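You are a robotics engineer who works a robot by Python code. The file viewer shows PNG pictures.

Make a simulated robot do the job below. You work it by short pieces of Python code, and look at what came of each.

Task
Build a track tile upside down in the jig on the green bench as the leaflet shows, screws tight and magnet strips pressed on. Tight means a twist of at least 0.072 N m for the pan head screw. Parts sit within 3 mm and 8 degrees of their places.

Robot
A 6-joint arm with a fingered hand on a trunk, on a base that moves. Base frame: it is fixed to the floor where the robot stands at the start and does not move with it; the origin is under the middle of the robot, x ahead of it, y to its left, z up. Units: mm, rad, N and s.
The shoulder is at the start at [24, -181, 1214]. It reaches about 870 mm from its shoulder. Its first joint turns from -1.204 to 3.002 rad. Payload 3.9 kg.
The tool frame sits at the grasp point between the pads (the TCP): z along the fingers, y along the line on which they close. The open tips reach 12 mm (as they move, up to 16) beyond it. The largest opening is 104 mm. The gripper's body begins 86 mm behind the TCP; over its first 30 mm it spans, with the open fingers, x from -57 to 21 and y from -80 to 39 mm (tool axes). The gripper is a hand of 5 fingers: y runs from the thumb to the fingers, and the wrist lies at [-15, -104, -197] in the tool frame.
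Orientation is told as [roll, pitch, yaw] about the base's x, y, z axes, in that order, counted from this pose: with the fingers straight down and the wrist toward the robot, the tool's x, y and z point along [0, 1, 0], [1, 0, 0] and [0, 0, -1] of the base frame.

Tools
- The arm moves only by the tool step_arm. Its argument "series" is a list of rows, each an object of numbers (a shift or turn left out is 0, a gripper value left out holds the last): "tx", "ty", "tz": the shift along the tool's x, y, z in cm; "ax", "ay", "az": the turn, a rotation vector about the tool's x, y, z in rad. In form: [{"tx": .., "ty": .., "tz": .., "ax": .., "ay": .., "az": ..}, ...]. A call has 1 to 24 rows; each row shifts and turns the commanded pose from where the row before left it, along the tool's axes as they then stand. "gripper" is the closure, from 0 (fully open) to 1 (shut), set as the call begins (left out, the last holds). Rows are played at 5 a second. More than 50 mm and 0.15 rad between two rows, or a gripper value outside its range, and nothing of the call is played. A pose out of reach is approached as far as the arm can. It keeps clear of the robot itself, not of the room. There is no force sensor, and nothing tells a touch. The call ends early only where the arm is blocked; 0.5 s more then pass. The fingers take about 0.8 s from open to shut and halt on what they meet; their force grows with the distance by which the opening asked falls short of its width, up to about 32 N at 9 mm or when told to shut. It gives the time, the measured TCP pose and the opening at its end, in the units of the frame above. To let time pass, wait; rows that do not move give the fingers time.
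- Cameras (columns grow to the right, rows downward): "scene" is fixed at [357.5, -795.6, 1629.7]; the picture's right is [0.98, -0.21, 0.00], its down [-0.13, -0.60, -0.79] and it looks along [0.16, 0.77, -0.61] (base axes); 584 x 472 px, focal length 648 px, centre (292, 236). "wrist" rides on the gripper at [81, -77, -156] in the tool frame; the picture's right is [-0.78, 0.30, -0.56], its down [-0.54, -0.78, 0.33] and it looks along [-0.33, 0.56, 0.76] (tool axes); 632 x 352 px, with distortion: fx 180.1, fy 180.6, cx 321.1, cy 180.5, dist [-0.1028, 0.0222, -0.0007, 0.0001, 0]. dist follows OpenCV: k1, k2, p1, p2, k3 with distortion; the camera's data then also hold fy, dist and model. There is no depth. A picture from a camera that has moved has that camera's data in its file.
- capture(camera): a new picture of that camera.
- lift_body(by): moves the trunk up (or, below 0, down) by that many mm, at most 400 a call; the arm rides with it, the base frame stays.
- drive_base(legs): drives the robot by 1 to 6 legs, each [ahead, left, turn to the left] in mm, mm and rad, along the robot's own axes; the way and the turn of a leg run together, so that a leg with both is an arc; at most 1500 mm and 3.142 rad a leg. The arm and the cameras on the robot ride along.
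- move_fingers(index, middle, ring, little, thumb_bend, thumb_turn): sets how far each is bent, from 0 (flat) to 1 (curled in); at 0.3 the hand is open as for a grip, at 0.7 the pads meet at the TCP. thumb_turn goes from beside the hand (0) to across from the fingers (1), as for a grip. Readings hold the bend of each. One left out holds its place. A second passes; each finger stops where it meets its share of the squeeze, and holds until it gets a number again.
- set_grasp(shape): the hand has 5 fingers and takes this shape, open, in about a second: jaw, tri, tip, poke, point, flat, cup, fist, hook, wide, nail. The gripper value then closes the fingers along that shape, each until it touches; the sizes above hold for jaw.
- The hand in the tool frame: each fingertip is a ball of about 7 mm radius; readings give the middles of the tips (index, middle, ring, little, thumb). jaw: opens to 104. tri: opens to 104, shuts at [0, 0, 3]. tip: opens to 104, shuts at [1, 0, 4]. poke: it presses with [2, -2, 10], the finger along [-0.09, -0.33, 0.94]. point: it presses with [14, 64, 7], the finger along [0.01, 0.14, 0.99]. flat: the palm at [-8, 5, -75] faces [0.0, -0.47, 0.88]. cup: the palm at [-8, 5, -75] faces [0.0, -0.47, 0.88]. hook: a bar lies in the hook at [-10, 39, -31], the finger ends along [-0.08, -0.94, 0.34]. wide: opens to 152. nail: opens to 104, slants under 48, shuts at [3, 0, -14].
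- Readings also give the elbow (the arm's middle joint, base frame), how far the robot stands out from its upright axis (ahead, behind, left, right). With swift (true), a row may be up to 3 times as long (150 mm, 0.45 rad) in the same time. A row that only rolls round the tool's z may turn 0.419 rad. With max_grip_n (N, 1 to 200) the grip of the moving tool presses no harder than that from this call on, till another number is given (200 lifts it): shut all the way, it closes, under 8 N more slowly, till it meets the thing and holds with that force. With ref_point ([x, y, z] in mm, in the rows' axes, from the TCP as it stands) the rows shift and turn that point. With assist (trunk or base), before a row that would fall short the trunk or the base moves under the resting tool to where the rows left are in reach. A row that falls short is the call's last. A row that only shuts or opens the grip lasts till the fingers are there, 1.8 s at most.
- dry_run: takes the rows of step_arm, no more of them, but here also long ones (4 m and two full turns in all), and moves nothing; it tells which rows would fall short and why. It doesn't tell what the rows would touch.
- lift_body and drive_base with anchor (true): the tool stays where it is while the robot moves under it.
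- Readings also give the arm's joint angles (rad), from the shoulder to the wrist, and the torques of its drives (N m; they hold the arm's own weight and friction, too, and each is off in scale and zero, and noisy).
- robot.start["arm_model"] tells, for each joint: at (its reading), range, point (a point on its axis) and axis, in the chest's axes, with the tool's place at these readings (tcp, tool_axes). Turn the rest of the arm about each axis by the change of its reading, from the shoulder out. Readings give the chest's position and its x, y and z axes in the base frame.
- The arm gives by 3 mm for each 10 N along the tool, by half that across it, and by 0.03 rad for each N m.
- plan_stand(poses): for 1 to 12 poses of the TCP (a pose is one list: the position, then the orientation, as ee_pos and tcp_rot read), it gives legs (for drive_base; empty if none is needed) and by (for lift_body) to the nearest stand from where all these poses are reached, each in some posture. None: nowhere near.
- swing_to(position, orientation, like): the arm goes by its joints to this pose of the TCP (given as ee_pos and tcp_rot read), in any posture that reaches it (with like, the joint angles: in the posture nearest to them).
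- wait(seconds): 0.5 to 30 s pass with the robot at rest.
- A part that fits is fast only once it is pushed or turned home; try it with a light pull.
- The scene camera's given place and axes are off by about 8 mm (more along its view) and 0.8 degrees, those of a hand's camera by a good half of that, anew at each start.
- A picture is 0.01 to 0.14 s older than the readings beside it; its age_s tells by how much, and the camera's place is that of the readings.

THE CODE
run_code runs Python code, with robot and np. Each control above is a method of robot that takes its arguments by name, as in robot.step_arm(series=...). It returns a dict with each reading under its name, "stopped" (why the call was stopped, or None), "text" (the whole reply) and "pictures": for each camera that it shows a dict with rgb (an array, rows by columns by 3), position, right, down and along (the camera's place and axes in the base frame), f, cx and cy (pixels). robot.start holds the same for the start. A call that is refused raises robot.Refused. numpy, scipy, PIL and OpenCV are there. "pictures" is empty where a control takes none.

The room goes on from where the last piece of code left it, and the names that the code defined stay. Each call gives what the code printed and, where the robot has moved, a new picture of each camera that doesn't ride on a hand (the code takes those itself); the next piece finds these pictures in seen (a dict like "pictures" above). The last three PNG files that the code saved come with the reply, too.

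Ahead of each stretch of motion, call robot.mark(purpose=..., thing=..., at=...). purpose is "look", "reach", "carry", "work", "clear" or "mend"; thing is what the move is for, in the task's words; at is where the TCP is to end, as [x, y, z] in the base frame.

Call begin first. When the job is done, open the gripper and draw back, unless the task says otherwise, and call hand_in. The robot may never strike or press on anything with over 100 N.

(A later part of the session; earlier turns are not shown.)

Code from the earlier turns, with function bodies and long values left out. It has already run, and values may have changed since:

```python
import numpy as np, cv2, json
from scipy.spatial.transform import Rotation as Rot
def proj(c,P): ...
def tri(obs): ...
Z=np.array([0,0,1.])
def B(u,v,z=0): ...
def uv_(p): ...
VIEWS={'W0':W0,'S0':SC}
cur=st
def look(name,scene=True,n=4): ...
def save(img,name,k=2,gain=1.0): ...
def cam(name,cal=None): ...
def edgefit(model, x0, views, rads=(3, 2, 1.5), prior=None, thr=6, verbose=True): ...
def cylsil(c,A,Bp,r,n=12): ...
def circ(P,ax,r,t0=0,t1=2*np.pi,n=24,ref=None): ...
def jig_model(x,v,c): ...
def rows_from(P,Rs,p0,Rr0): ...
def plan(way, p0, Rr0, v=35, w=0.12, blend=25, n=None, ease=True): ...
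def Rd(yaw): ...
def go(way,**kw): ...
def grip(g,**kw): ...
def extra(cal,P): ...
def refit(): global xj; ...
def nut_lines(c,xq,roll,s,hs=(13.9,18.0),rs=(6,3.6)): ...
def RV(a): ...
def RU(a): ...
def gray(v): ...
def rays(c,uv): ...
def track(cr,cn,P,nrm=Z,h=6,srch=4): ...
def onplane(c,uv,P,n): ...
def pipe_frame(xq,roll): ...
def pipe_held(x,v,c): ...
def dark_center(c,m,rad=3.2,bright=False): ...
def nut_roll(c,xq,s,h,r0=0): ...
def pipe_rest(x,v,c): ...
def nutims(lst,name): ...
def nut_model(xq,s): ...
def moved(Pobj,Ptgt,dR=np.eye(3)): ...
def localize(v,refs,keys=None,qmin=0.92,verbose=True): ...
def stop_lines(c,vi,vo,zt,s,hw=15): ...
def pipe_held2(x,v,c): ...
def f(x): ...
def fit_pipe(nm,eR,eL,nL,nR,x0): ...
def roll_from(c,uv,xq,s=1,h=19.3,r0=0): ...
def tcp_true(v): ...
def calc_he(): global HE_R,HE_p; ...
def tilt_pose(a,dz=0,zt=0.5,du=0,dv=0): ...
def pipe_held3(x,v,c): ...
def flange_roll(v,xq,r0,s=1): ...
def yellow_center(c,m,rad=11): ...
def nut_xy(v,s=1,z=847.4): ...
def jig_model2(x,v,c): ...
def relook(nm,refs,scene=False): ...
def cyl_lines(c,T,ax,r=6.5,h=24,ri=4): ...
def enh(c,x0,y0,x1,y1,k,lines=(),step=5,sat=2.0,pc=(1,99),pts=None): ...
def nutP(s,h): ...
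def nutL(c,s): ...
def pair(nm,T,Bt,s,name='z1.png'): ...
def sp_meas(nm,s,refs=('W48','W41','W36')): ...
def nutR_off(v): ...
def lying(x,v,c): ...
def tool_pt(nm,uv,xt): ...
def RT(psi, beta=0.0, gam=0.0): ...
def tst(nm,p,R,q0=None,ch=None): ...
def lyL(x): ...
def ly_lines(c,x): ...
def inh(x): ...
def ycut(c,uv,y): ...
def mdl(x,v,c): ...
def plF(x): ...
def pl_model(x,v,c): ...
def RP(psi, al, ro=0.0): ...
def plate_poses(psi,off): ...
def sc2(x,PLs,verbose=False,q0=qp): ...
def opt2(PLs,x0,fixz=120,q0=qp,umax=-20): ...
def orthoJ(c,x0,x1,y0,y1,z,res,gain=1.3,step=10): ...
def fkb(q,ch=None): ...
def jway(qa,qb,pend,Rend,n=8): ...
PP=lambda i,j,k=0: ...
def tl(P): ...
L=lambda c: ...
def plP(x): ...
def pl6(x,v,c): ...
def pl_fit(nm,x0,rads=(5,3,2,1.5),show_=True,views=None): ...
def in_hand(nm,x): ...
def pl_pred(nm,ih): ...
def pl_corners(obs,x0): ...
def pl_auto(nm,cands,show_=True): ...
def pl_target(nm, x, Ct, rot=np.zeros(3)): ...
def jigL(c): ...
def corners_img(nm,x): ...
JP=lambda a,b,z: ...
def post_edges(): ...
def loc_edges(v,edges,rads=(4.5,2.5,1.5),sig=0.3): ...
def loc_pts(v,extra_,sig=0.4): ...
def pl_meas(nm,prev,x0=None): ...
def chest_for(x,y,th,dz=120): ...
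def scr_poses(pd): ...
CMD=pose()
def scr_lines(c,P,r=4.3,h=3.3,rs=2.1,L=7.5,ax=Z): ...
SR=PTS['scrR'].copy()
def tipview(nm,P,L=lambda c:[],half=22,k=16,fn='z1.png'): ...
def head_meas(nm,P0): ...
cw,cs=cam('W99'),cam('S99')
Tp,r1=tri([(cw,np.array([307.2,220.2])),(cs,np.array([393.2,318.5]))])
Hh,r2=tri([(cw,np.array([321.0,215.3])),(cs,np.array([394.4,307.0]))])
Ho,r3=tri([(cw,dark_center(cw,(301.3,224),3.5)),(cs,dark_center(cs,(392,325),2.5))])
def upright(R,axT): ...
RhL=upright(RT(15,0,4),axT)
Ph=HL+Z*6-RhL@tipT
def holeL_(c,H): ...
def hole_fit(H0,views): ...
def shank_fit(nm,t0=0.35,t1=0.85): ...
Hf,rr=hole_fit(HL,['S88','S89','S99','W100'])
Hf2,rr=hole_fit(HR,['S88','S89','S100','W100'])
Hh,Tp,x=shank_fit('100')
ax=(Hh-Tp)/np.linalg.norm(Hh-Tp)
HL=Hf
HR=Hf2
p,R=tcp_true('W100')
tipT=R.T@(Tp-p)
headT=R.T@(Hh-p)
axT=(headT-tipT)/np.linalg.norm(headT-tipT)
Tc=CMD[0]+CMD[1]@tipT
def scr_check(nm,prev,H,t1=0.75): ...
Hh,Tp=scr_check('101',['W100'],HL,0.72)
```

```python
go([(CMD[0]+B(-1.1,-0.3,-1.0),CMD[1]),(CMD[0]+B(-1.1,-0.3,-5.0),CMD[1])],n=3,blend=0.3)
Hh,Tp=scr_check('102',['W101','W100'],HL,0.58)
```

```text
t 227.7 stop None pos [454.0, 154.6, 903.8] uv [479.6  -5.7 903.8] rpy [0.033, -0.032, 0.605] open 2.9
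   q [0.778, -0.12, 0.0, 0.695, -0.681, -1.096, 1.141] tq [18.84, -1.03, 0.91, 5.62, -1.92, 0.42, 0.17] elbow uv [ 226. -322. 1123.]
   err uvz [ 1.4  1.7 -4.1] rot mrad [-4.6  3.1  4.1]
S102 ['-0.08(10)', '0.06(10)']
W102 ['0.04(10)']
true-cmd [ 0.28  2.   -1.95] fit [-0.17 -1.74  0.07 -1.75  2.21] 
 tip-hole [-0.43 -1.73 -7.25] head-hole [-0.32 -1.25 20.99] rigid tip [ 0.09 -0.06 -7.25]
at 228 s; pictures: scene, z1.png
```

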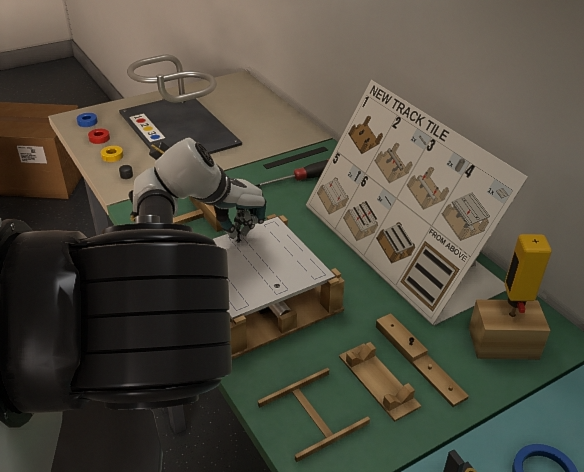

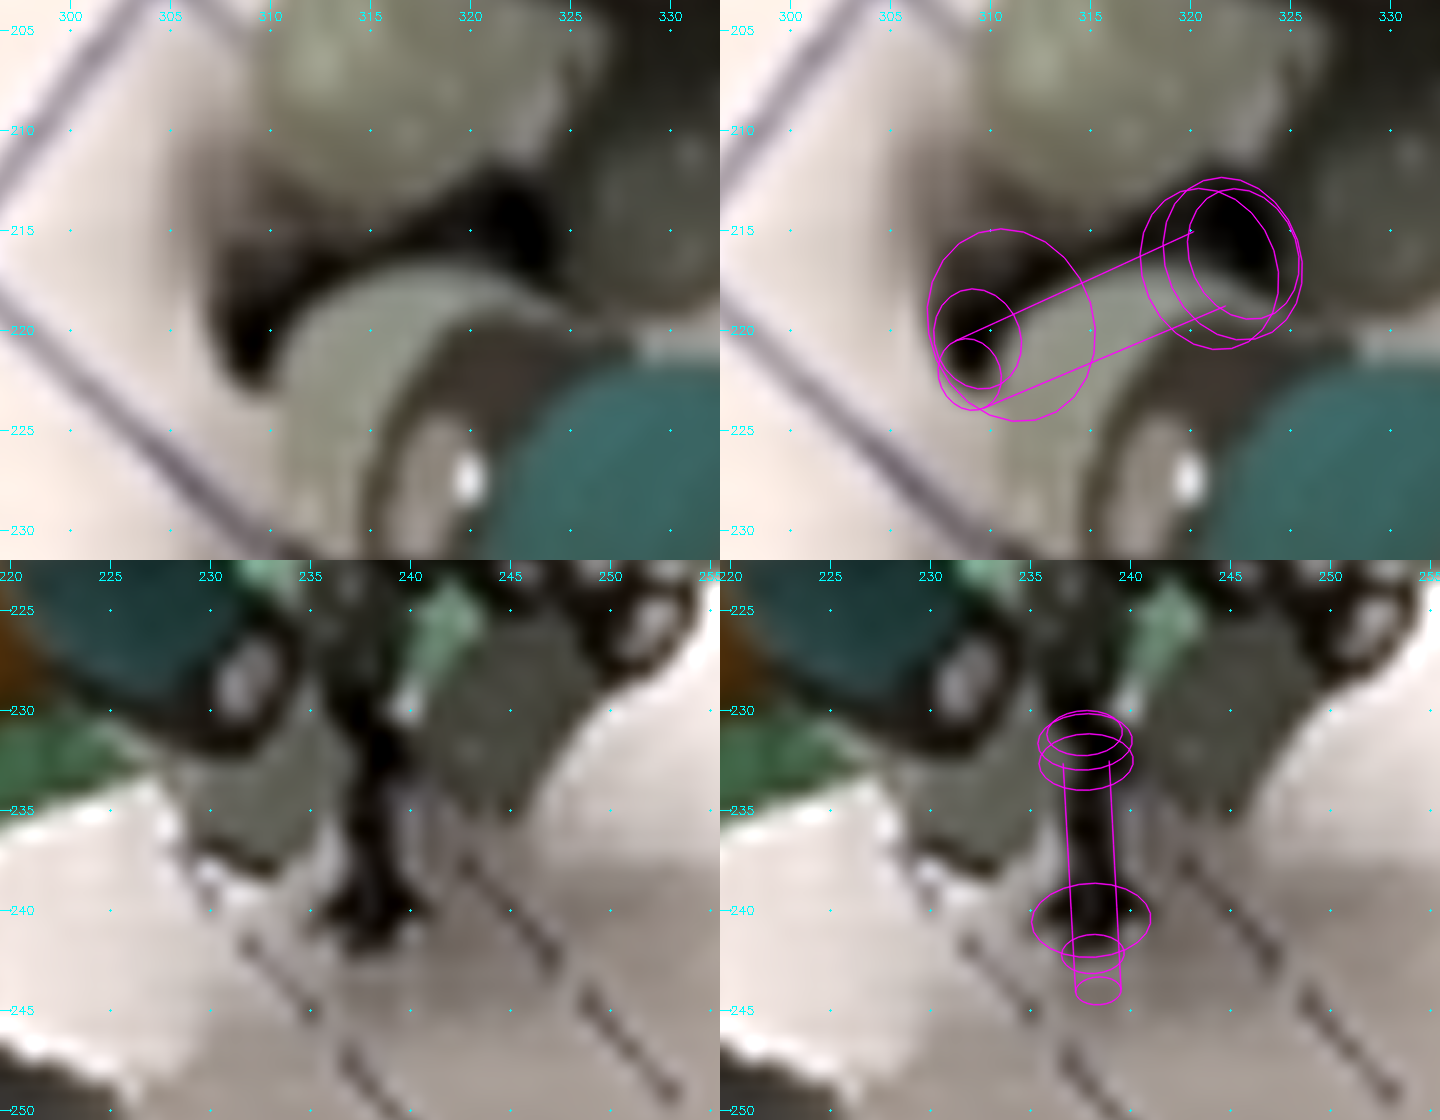

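```python
go([(CMD[0]+B(0,-0.1,-12.8),CMD[1])],v=5)
look('103',n=6);localize('W103',['W102','W100'],verbose=False);p,R=tcp_true('W103');print('rigid head',uv_(p+R@headT-HL),'tip',uv_(p+R@tipT-HL))
tipview('103',HL+Z*5,lambda c:scr_lines(c,p+R@(headT+axT*1.8),L=26.5,ax=R@axT)+holeL_(c,HL),half=18,k=20)
```

```text
t 229.1 stop None pos [453.3, 154.6, 893.2] uv [478.9  -5.4 893.2] rpy [0.034, -0.034, 0.604] open 2.9
   q [0.778, -0.115, 0.0, 0.653, -0.691, -1.059, 1.169] tq [18.57, -0.35, 1.0, 5.31, -1.86, 0.37, 0.18] elbow uv [ 225. -325. 1126.]
   err uvz [ 0.8  2.1 -1.9] rot mrad [-3.1  1.4  3.1]
rigid head [ 0.7  -1.27  8.36] tip [  0.37  -1.63 -19.88]
at 229 s; pictures: scene, z1.png
```

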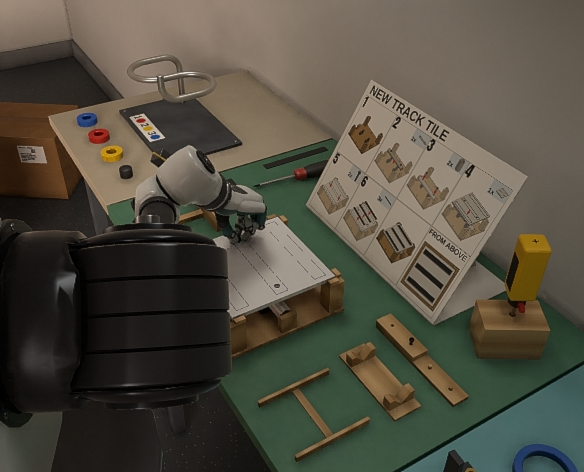

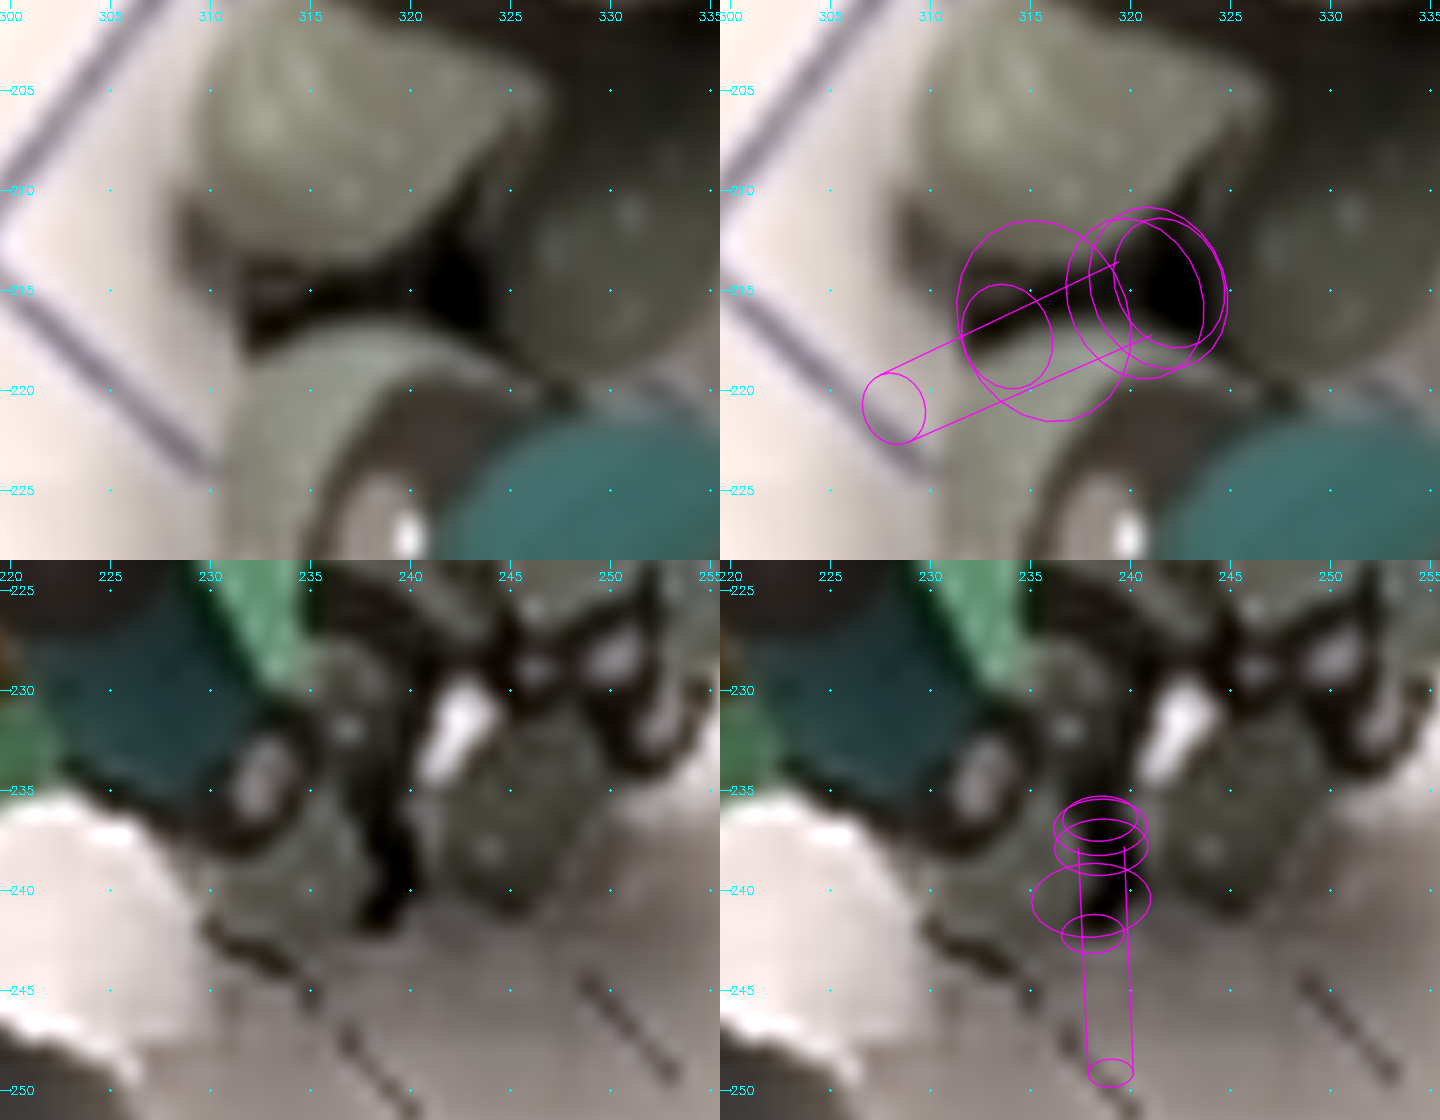

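```python
go([(CMD[0]+B(-0.5,1.0,-0.3),CMD[1])],n=1)
robot.mark(purpose='clear',thing='first screw',at=[float(x) for x in CMD[0]+Z*35])
grip(0.82,n=3)
look('104',n=8);localize('W104',['W103','W100'],verbose=False)
tipview('104',HL,lambda c:scr_lines(c,HL+Z*1.5,L=0.1)+holeL_(c,HL)[:1],half=14,k=25)
```

```text
t 229.7 stop None pos [453.6, 154.5, 892.1] uv [479.2  -5.6 892.1] rpy [0.032, -0.034, 0.603] open 2.9
   q [0.787, -0.117, 0.0, 0.637, -0.695, -1.056, 1.175] tq [18.1, -1.64, 0.85, 5.63, -1.82, 0.28, 0.19] elbow uv [ 225. -325. 1128.]
   err uvz [ 1.5  0.9 -2.7] rot mrad [-5.   0.9  2. ]
t 231.2 stop None pos [453.3, 154.3, 892.0] uv [478.8  -5.7 892. ] rpy [0.034, -0.033, 0.605] open 19.2
   q [0.785, -0.117, 0.0, 0.637, -0.693, -1.056, 1.175] tq [18.6, -0.89, 0.97, 5.73, -1.74, 0.3, 0.16] elbow uv [ 225. -325. 1128.]
   tips [[8.9, 17.0, 4.3], [-9.3, 16.6, 4.7], [-23.9, -7.4, -56.5], [-36.3, -8.4, -61.6], [0.4, -17.2, 2.9]] [0.62, 0.63, 0.95, 0.96, 0.63, 1.0]
at 231 s; pictures: scene, z1.png
```

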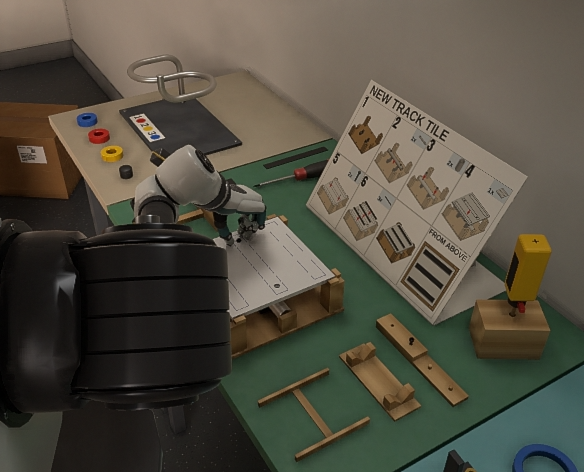

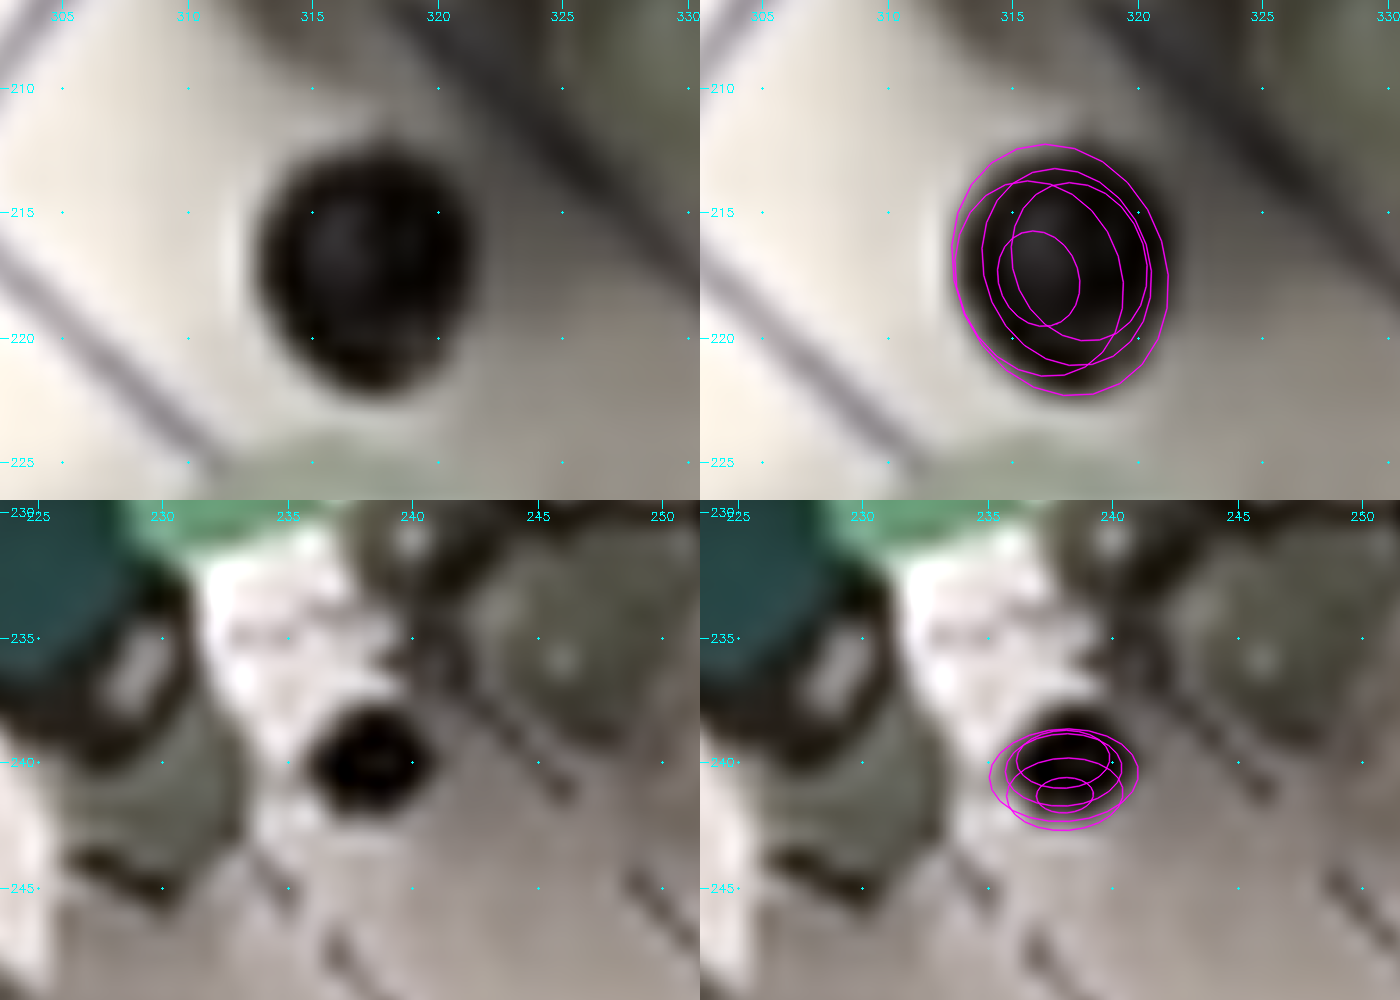

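```python
Rsc=RT(0,0,4);midS=np.array([-1.1,0.5,3.5])
Pg=SR-Rsc@midS
robot.mark(purpose='reach',thing='second screw',at=[float(x) for x in Pg])
trk=B(0.7,0.85,-0.3)
go([(CMD[0]+Z*32,CMD[1]),(B(565,-180,925),RT(5,0,4)),(Pg+B(-4,6,42),Rsc),(Pg+Z*14-trk,Rsc),(Pg+Z*0.3-trk,Rsc)],v=36,blend=18)
look('105',n=6);localize('W105',['W96','W94','W89'])
p,R=tcp_true('W105');print('true-cmd',uv_(p-CMD[0]),'head in tool',R.T@(SR-p));tp=p+np.array(cur['fingertips'])@R.T
tipview('105',SR,lambda c:scr_lines(c,SR+Z*1.8,L=9),half=25,k=14)
```

```text
t 234.4 stop None pos [709.1, -91.8, 831.1] uv [ 637.9 -323.   831.1] rpy [0.001, -0.064, 0.341] open 19.2
   q [0.133, 0.429, 0.0, 1.316, -0.234, -1.14, 1.201] tq [9.94, 12.48, 0.95, 4.98, -1.95, 0.33, 0.18] elbow uv [ 306. -564. 1045.]
   err uvz [ 1.1  1.9 -2.4] rot mrad [1.  5.8 1.1]
loc W105 11 ['rkFL', 'rkBL'] rms 0.10 dv [ 0.28  0.14 -0.18] [ 0.21  0.16 -0.38]
true-cmd [ 0.19  1.72 -1.85] head in tool [-1.97  1.1   2.29]
at 234 s; pictures: scene, z1.png
```

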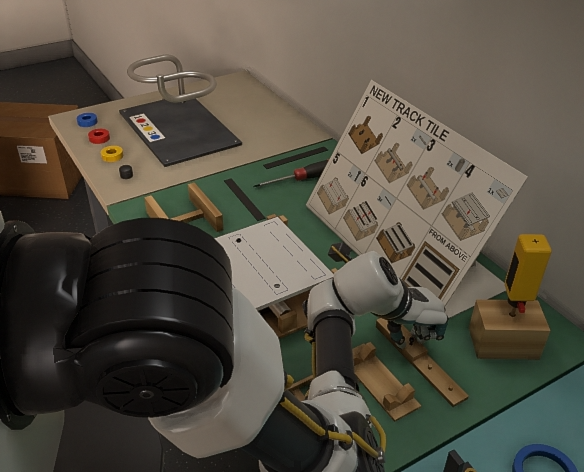

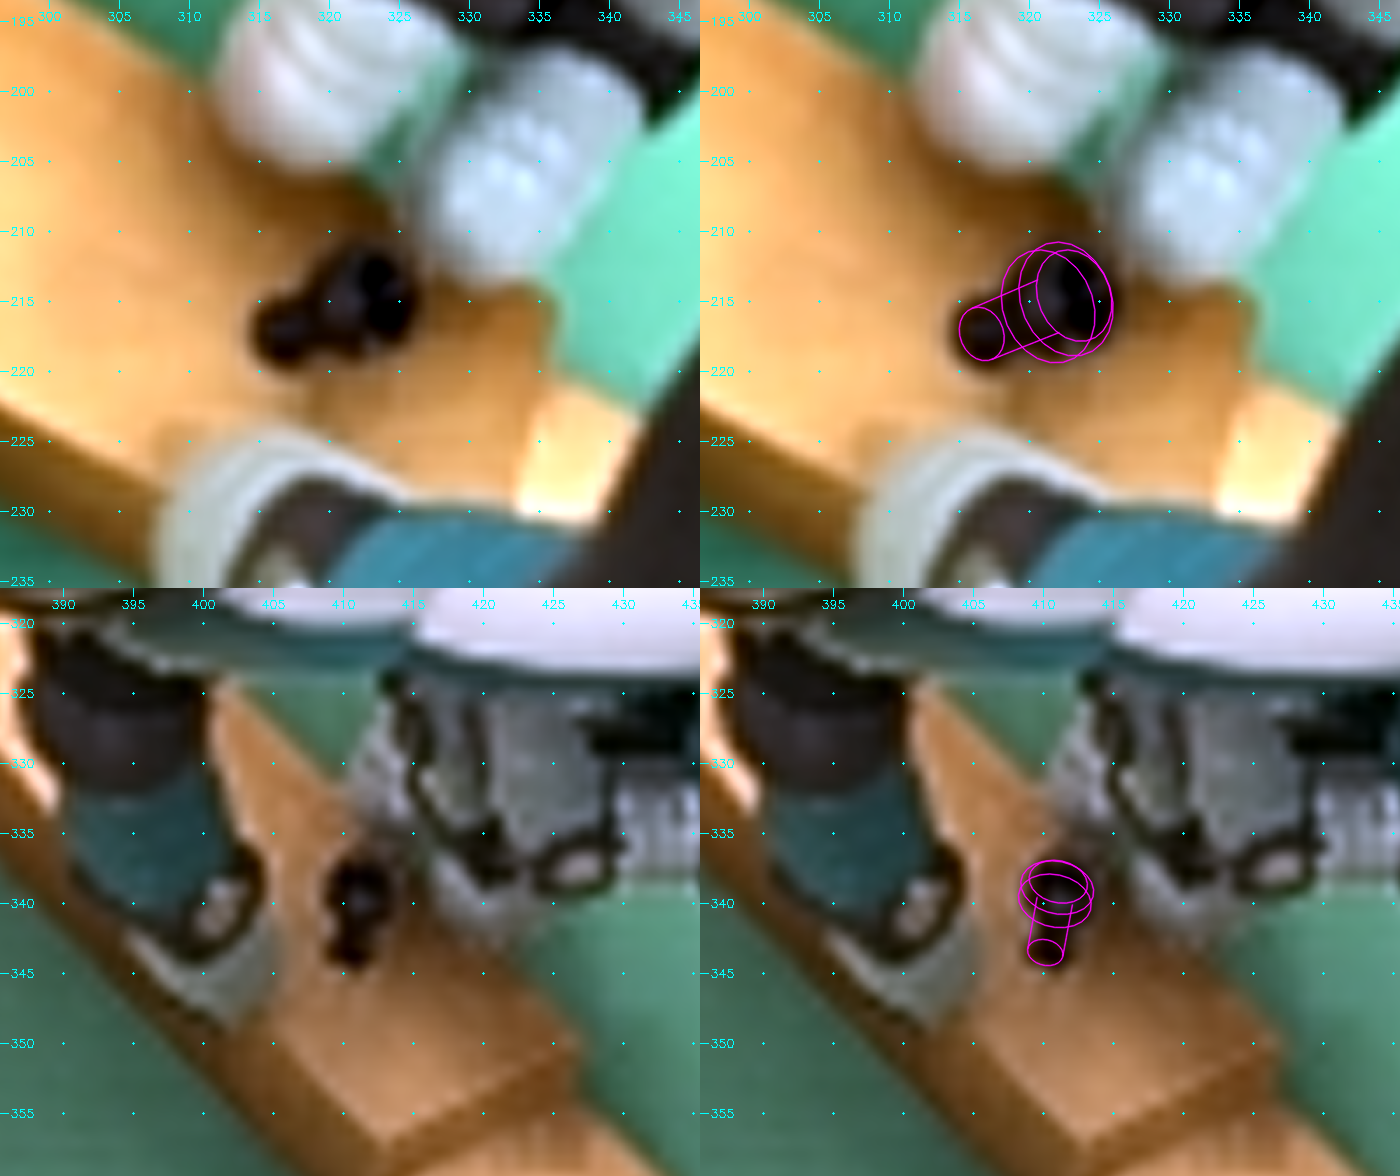

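```python
go([(CMD[0]+B(0.3,-0.5,0.7),CMD[1])],n=1)
look('106',n=4,scene=False);localize('W106',['W105','W96'],verbose=False);p,R=tcp_true('W106');e=R.T@(SR-p);print('head in tool',e)
if np.abs(e-midS).max()<1.0:
    grip(0.96,max_grip_n=2,n=4)
    look('107',n=6);localize('W107',['W105','W96'],verbose=False)
    tipview('107',SR,lambda c:scr_lines(c,SR+Z*1.8,L=9),half=18,k=20)
```

```text
t 234.8 stop None pos [708.7, -92.1, 833.1] uv [ 637.4 -323.2  833.1] rpy [0.001, -0.065, 0.341] open 19.2
   q [0.131, 0.433, 0.0, 1.321, -0.23, -1.143, 1.201] tq [9.23, 13.39, 0.76, 5.19, -1.72, 0.14, 0.12] elbow uv [ 305. -567. 1044.]
   err uvz [ 0.3  2.3 -1.1] rot mrad [1.  4.8 1.1]
head in tool [-0.99  0.17  3.47]
t 236.4 stop None pos [708.6, -92.2, 833.1] uv [ 637.3 -323.2  833.1] rpy [0.001, -0.065, 0.341] open 5.0
   q [0.131, 0.433, 0.0, 1.321, -0.23, -1.143, 1.199] tq [9.51, 12.92, 1.12, 5.06, -1.81, 0.24, 0.18] elbow uv [ 305. -567. 1044.]
   tips [[8.9, 8.5, 3.8], [-9.1, 9.1, 3.2], [-24.9, -7.3, -54.6], [-36.3, -8.4, -61.6], [-0.6, -9.8, 3.1]] [0.68, 0.69, 0.95, 0.96, 0.68, 1.0]
at 236 s; pictures: scene, z1.png
```

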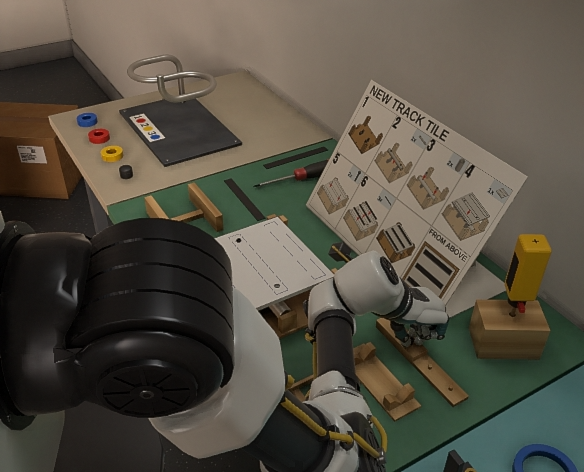

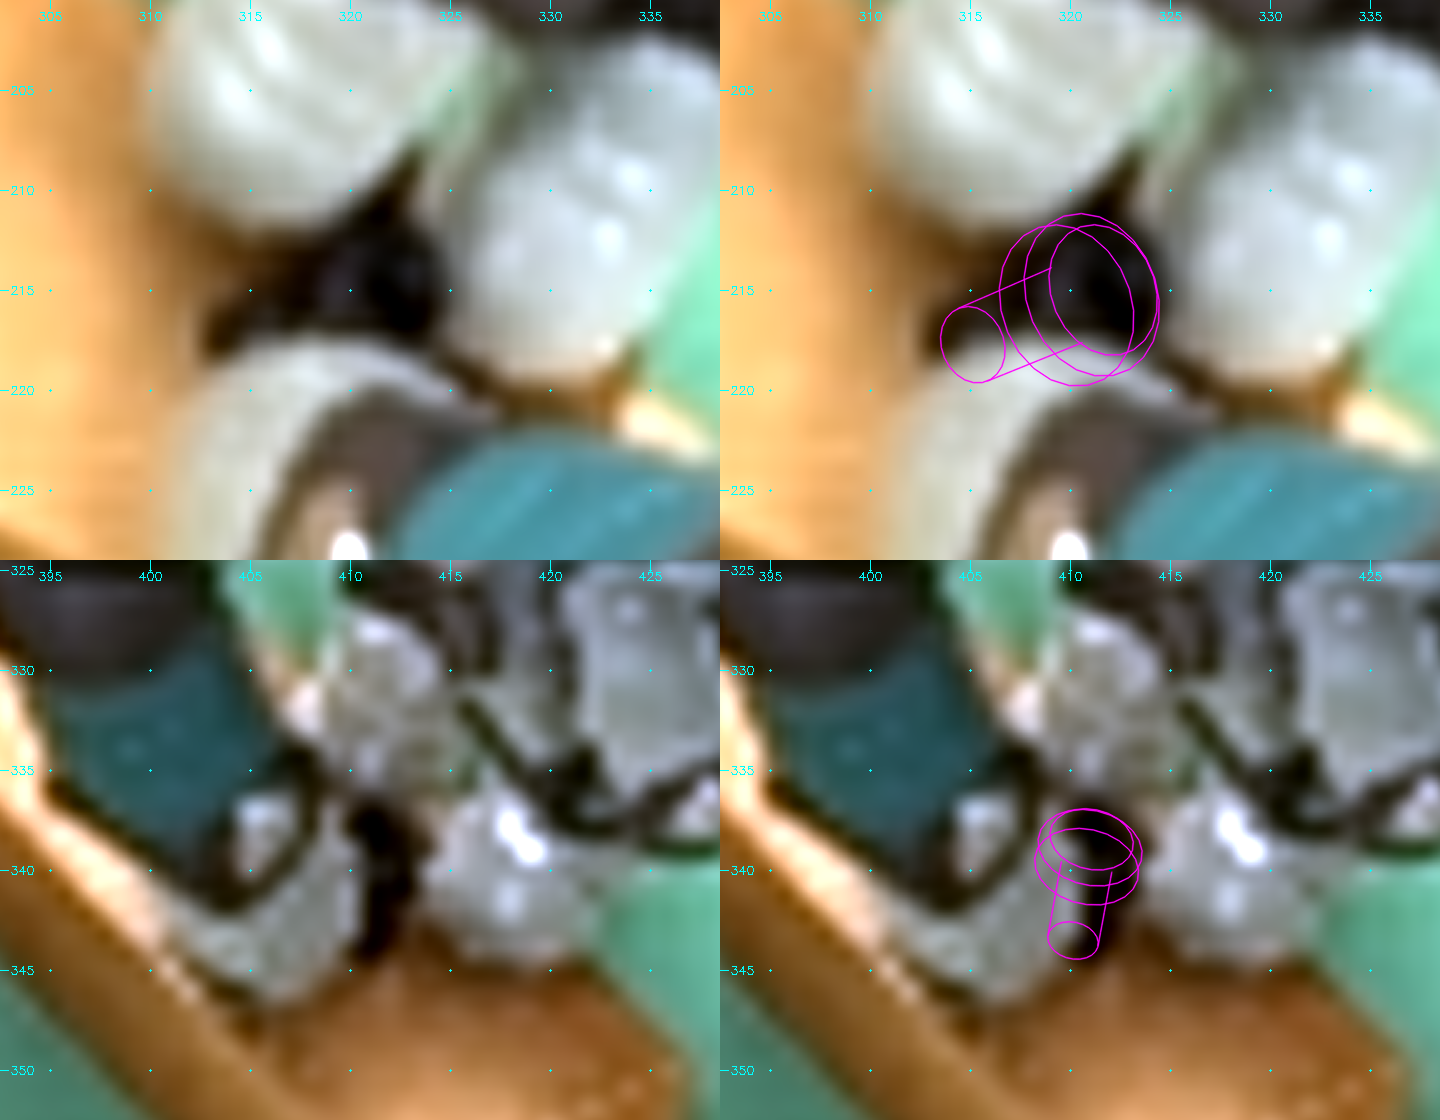

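```python
grip(0.975,max_grip_n=2,n=3);print(cur['bend'])
look('108',n=6);localize('W108',['W105','W96'],verbose=False)
tipview('108',SR,lambda c:scr_lines(c,SR+Z*1.8,L=9),half=18,k=20)
```

```text
t 237.6 stop None pos [708.6, -92.2, 833.1] uv [ 637.3 -323.2  833.1] rpy [0.001, -0.065, 0.341] open 2.6
   q [0.131, 0.433, 0.0, 1.321, -0.23, -1.143, 1.199] tq [9.44, 13.17, 0.95, 4.98, -1.8, 0.19, 0.16] elbow uv [ 305. -567. 1044.]
   tips [[8.0, 6.9, 4.2], [-9.7, 7.5, 4.1], [-24.9, -7.6, -58.2], [-36.0, -7.9, -63.3], [0.0, -8.8, 2.6]] [0.7, 0.7, 0.97, 0.98, 0.69, 1.0]
[0.7, 0.7, 0.97, 0.98, 0.69, 1.0]
at 238 s; pictures: scene, z1.png
```

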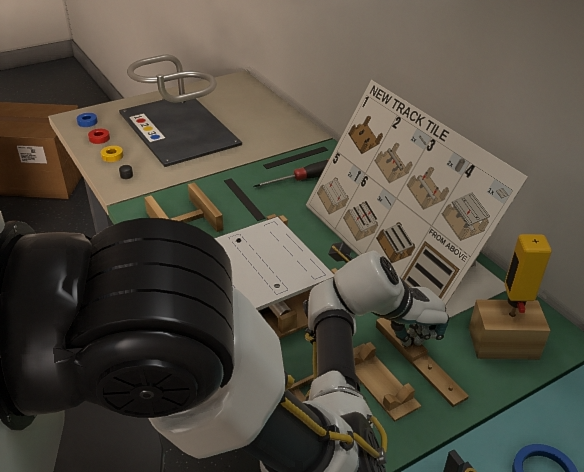

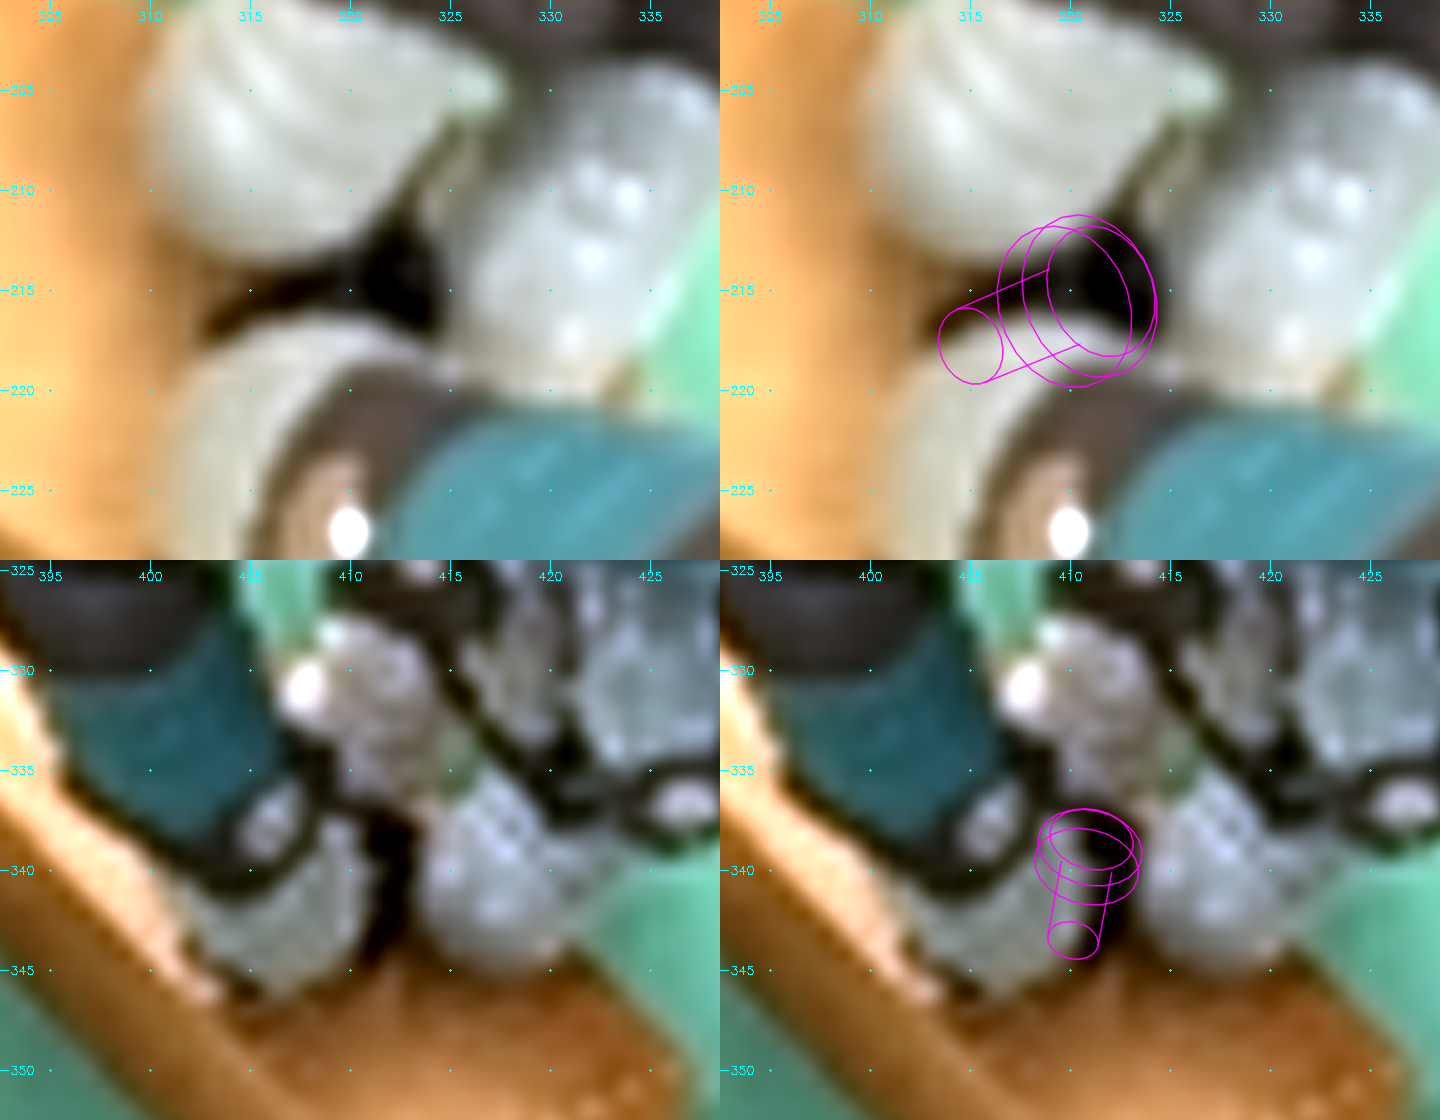

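```python
robot.mark(purpose='carry',thing='second screw',at=[float(x) for x in HR+Z*11])
go([(CMD[0]+B(0.2,0,33),CMD[1])],v=6)
look('109',n=8);localize('W109',['W105','W99','W93'],verbose=False)
p,R=tcp_true('W109');print('true-cmd',uv_(p-CMD[0]),cur['bend']);Hd=p+R@np.array([-1.4,0.9,3.7])
tipview('109',Hd-Z*14,lambda c:scr_lines(c,Hd+Z*1.8,L=26.5),half=18,k=20)
```

```text
t 239.7 stop None pos [709.9, -93.5, 867.6] uv [ 638.1 -324.9  867.6] rpy [0.001, -0.065, 0.341] open 0.7
   q [0.119, 0.471, 0.0, 1.438, -0.182, -1.246, 1.175] tq [10.07, 13.15, 0.96, 4.79, -1.93, 0.18, 0.08] elbow uv [ 319. -574. 1046.]
   err uvz [0.8 0.6 0.4] rot mrad [1.  4.8 1.1]
true-cmd [ 0.62  0.75 -0.46] [0.69, 0.69, 0.96, 0.97, 0.69, 1.0]
at 240 s; pictures: scene, z1.png
```

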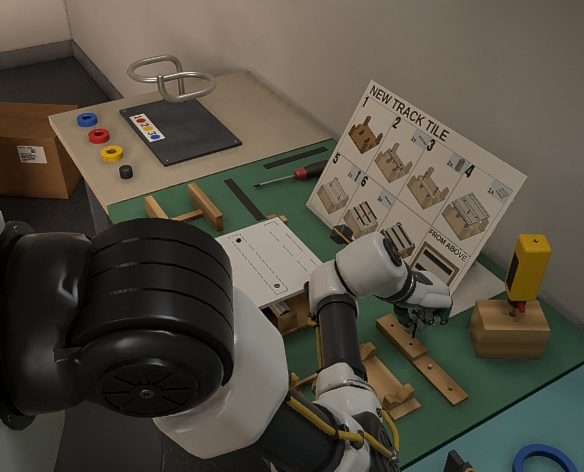

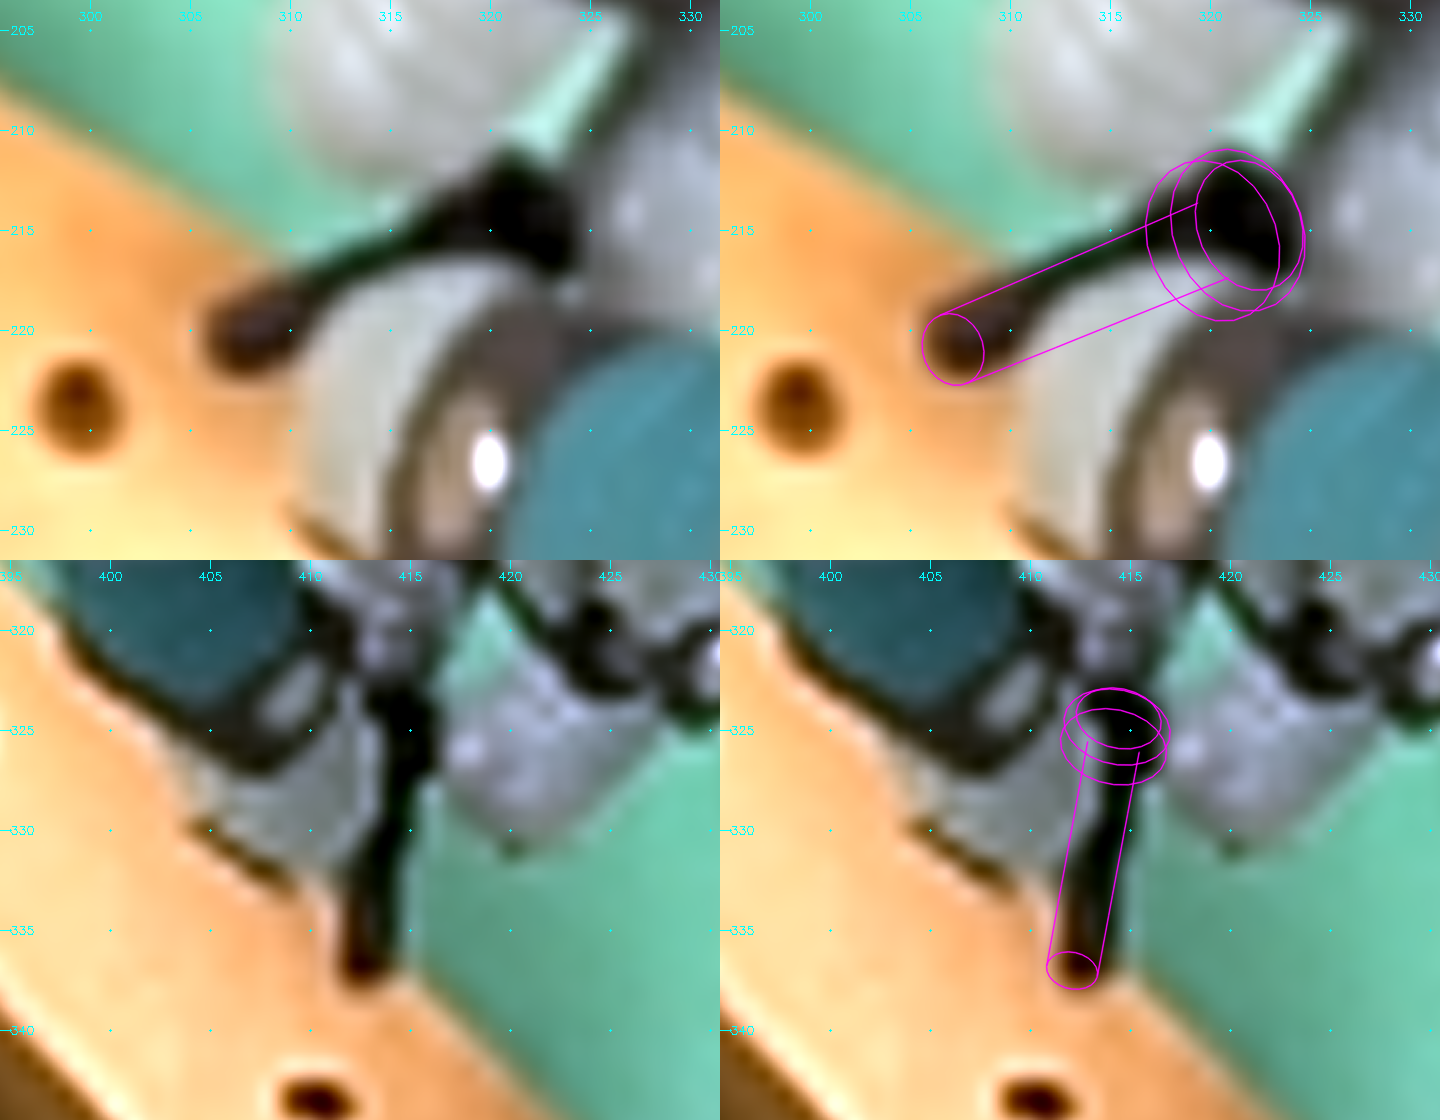

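```python
cw,cs=cam('W109'),cam('S109')
Tp,r1=tri([(cw,np.array([307.0,220.6])),(cs,np.array([412.6,336.8]))]);Hh,r2=tri([(cw,np.array([320.6,214.6])),(cs,np.array([414.7,325.0]))])
print(uv_(Hh-Tp),r1,r2)
tipT=R.T@(Tp-p);headT=R.T@(Hh-p);print(tipT,headT);axT=(headT-tipT)/np.linalg.norm(headT-tipT)
RhR=upright(RT(3,0,4),axT);Ph=HR+Z*4.5-RhR@tipT-B(0.3,1.0,-1)
go([(B(630,-312,922),CMD[1]),(Ph+B(22,-26,14),RhR),(Ph,RhR)],v=28,blend=18)
look('110',n=8);localize('W110',['W109','W89','W75','W74'],verbose=True)
p,R=tcp_true('W110');Hh,Tp,x=shank_fit('110',0.35,0.8);print('true-cmd',uv_(p-CMD[0]),x,'tip-hole',uv_(Tp-HR),'head-hole',uv_(Hh-HR),'rigid',uv_(p+R@tipT-HR))
ax=(Hh-Tp)/np.linalg.norm(Hh-Tp)
tipview('110',HR+Z*8,lambda c:scr_lines(c,Hh+ax*1.8,L=26.5,ax=ax)+holeL_(c,HR),half=18,k=20)
```

```text
[ 0.11  0.18 27.75] [array([ 0.19, -0.24]), array([-0.18,  0.12])] [array([ 0.15, -0.19]), array([-0.12,  0.1 ])]
[-1.37 -0.16 31.95] [-1.17  1.78  4.27]
t 242.7 stop None pos [501.4, 21.3, 919.0] uv [ 479.8 -147.1  919. ] rpy [0.007, -0.071, 0.389] open 0.7
   q [0.386, -0.077, 0.0, 1.384, -0.702, -1.417, 1.08] tq [13.1, -0.16, 0.85, 5.44, -1.97, 0.43, 0.2] elbow uv [ 197. -419. 1043.]
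   err uvz [1.3 1.5 0.4] rot mrad [ 0.1 -0.8 -2.9]
loc W110 24 ['sAfl'] rms 0.04 dv [ 1.33  0.63 -0.49] [-0.36  1.1   0.71]
S110 ['0.03(9)', '-0.08(10)']
W110 ['-0.04(10)']
true-cmd [1.82 0.35 0.04] [-0.21  0.26  0.44 -0.15  1.77] tip-hole [ 1.87 -0.97  5.54] head-hole [ 1.4  -0.34 33.29] rigid [ 1.5  -0.68  5.54]
at 243 s; pictures: scene, z1.png
```

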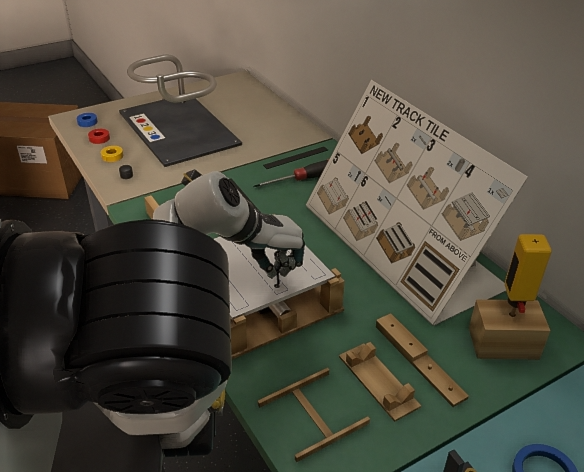

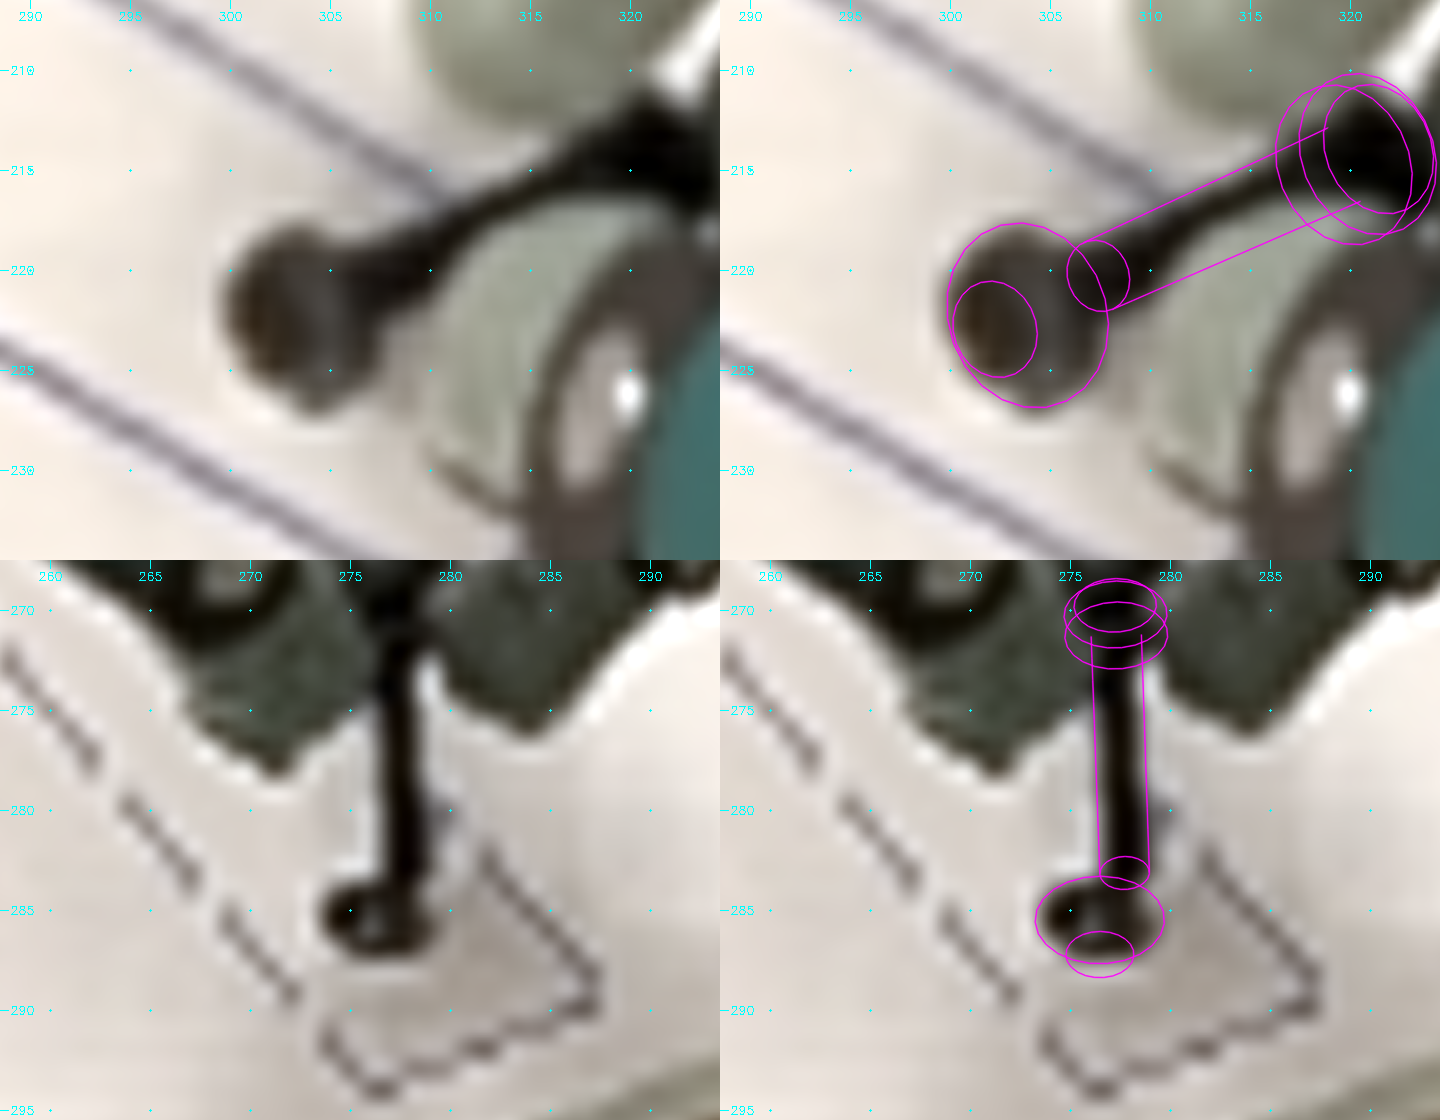

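```python
tipT=R.T@(Tp-p);headT=R.T@(Hh-p);axT=(headT-tipT)/np.linalg.norm(headT-tipT)
go([(CMD[0]+B(-1.5,0.9,-7.2),CMD[1])],n=2)
Hh,Tp=scr_check('111',['W110'],HR,0.72)
```

```text
t 243.4 stop None pos [500.4, 22.7, 909.9] uv [ 479.3 -145.5  909.9] rpy [0.007, -0.071, 0.389] open 0.7
   q [0.382, -0.08, 0.0, 1.363, -0.707, -1.398, 1.096] tq [13.11, 0.08, 0.74, 5.67, -1.91, 0.34, 0.19] elbow uv [ 197. -421. 1044.]
   err uvz [ 2.3  2.2 -1.5] rot mrad [ 0.1 -0.8 -2.9]
S111 ['0.04(10)', '-0.02(10)']
W111 ['0.06(9)']
true-cmd [ 2.01  0.22 -1.23] fit [-0.23  0.17 -0.38  0.29  1.87] 
 tip-hole [ 0.35  0.25 -2.93] head-hole [-0.07  0.68 24.82] rigid tip [ 0.61 -0.15 -2.93]
at 243 s; pictures: scene, z1.png
```

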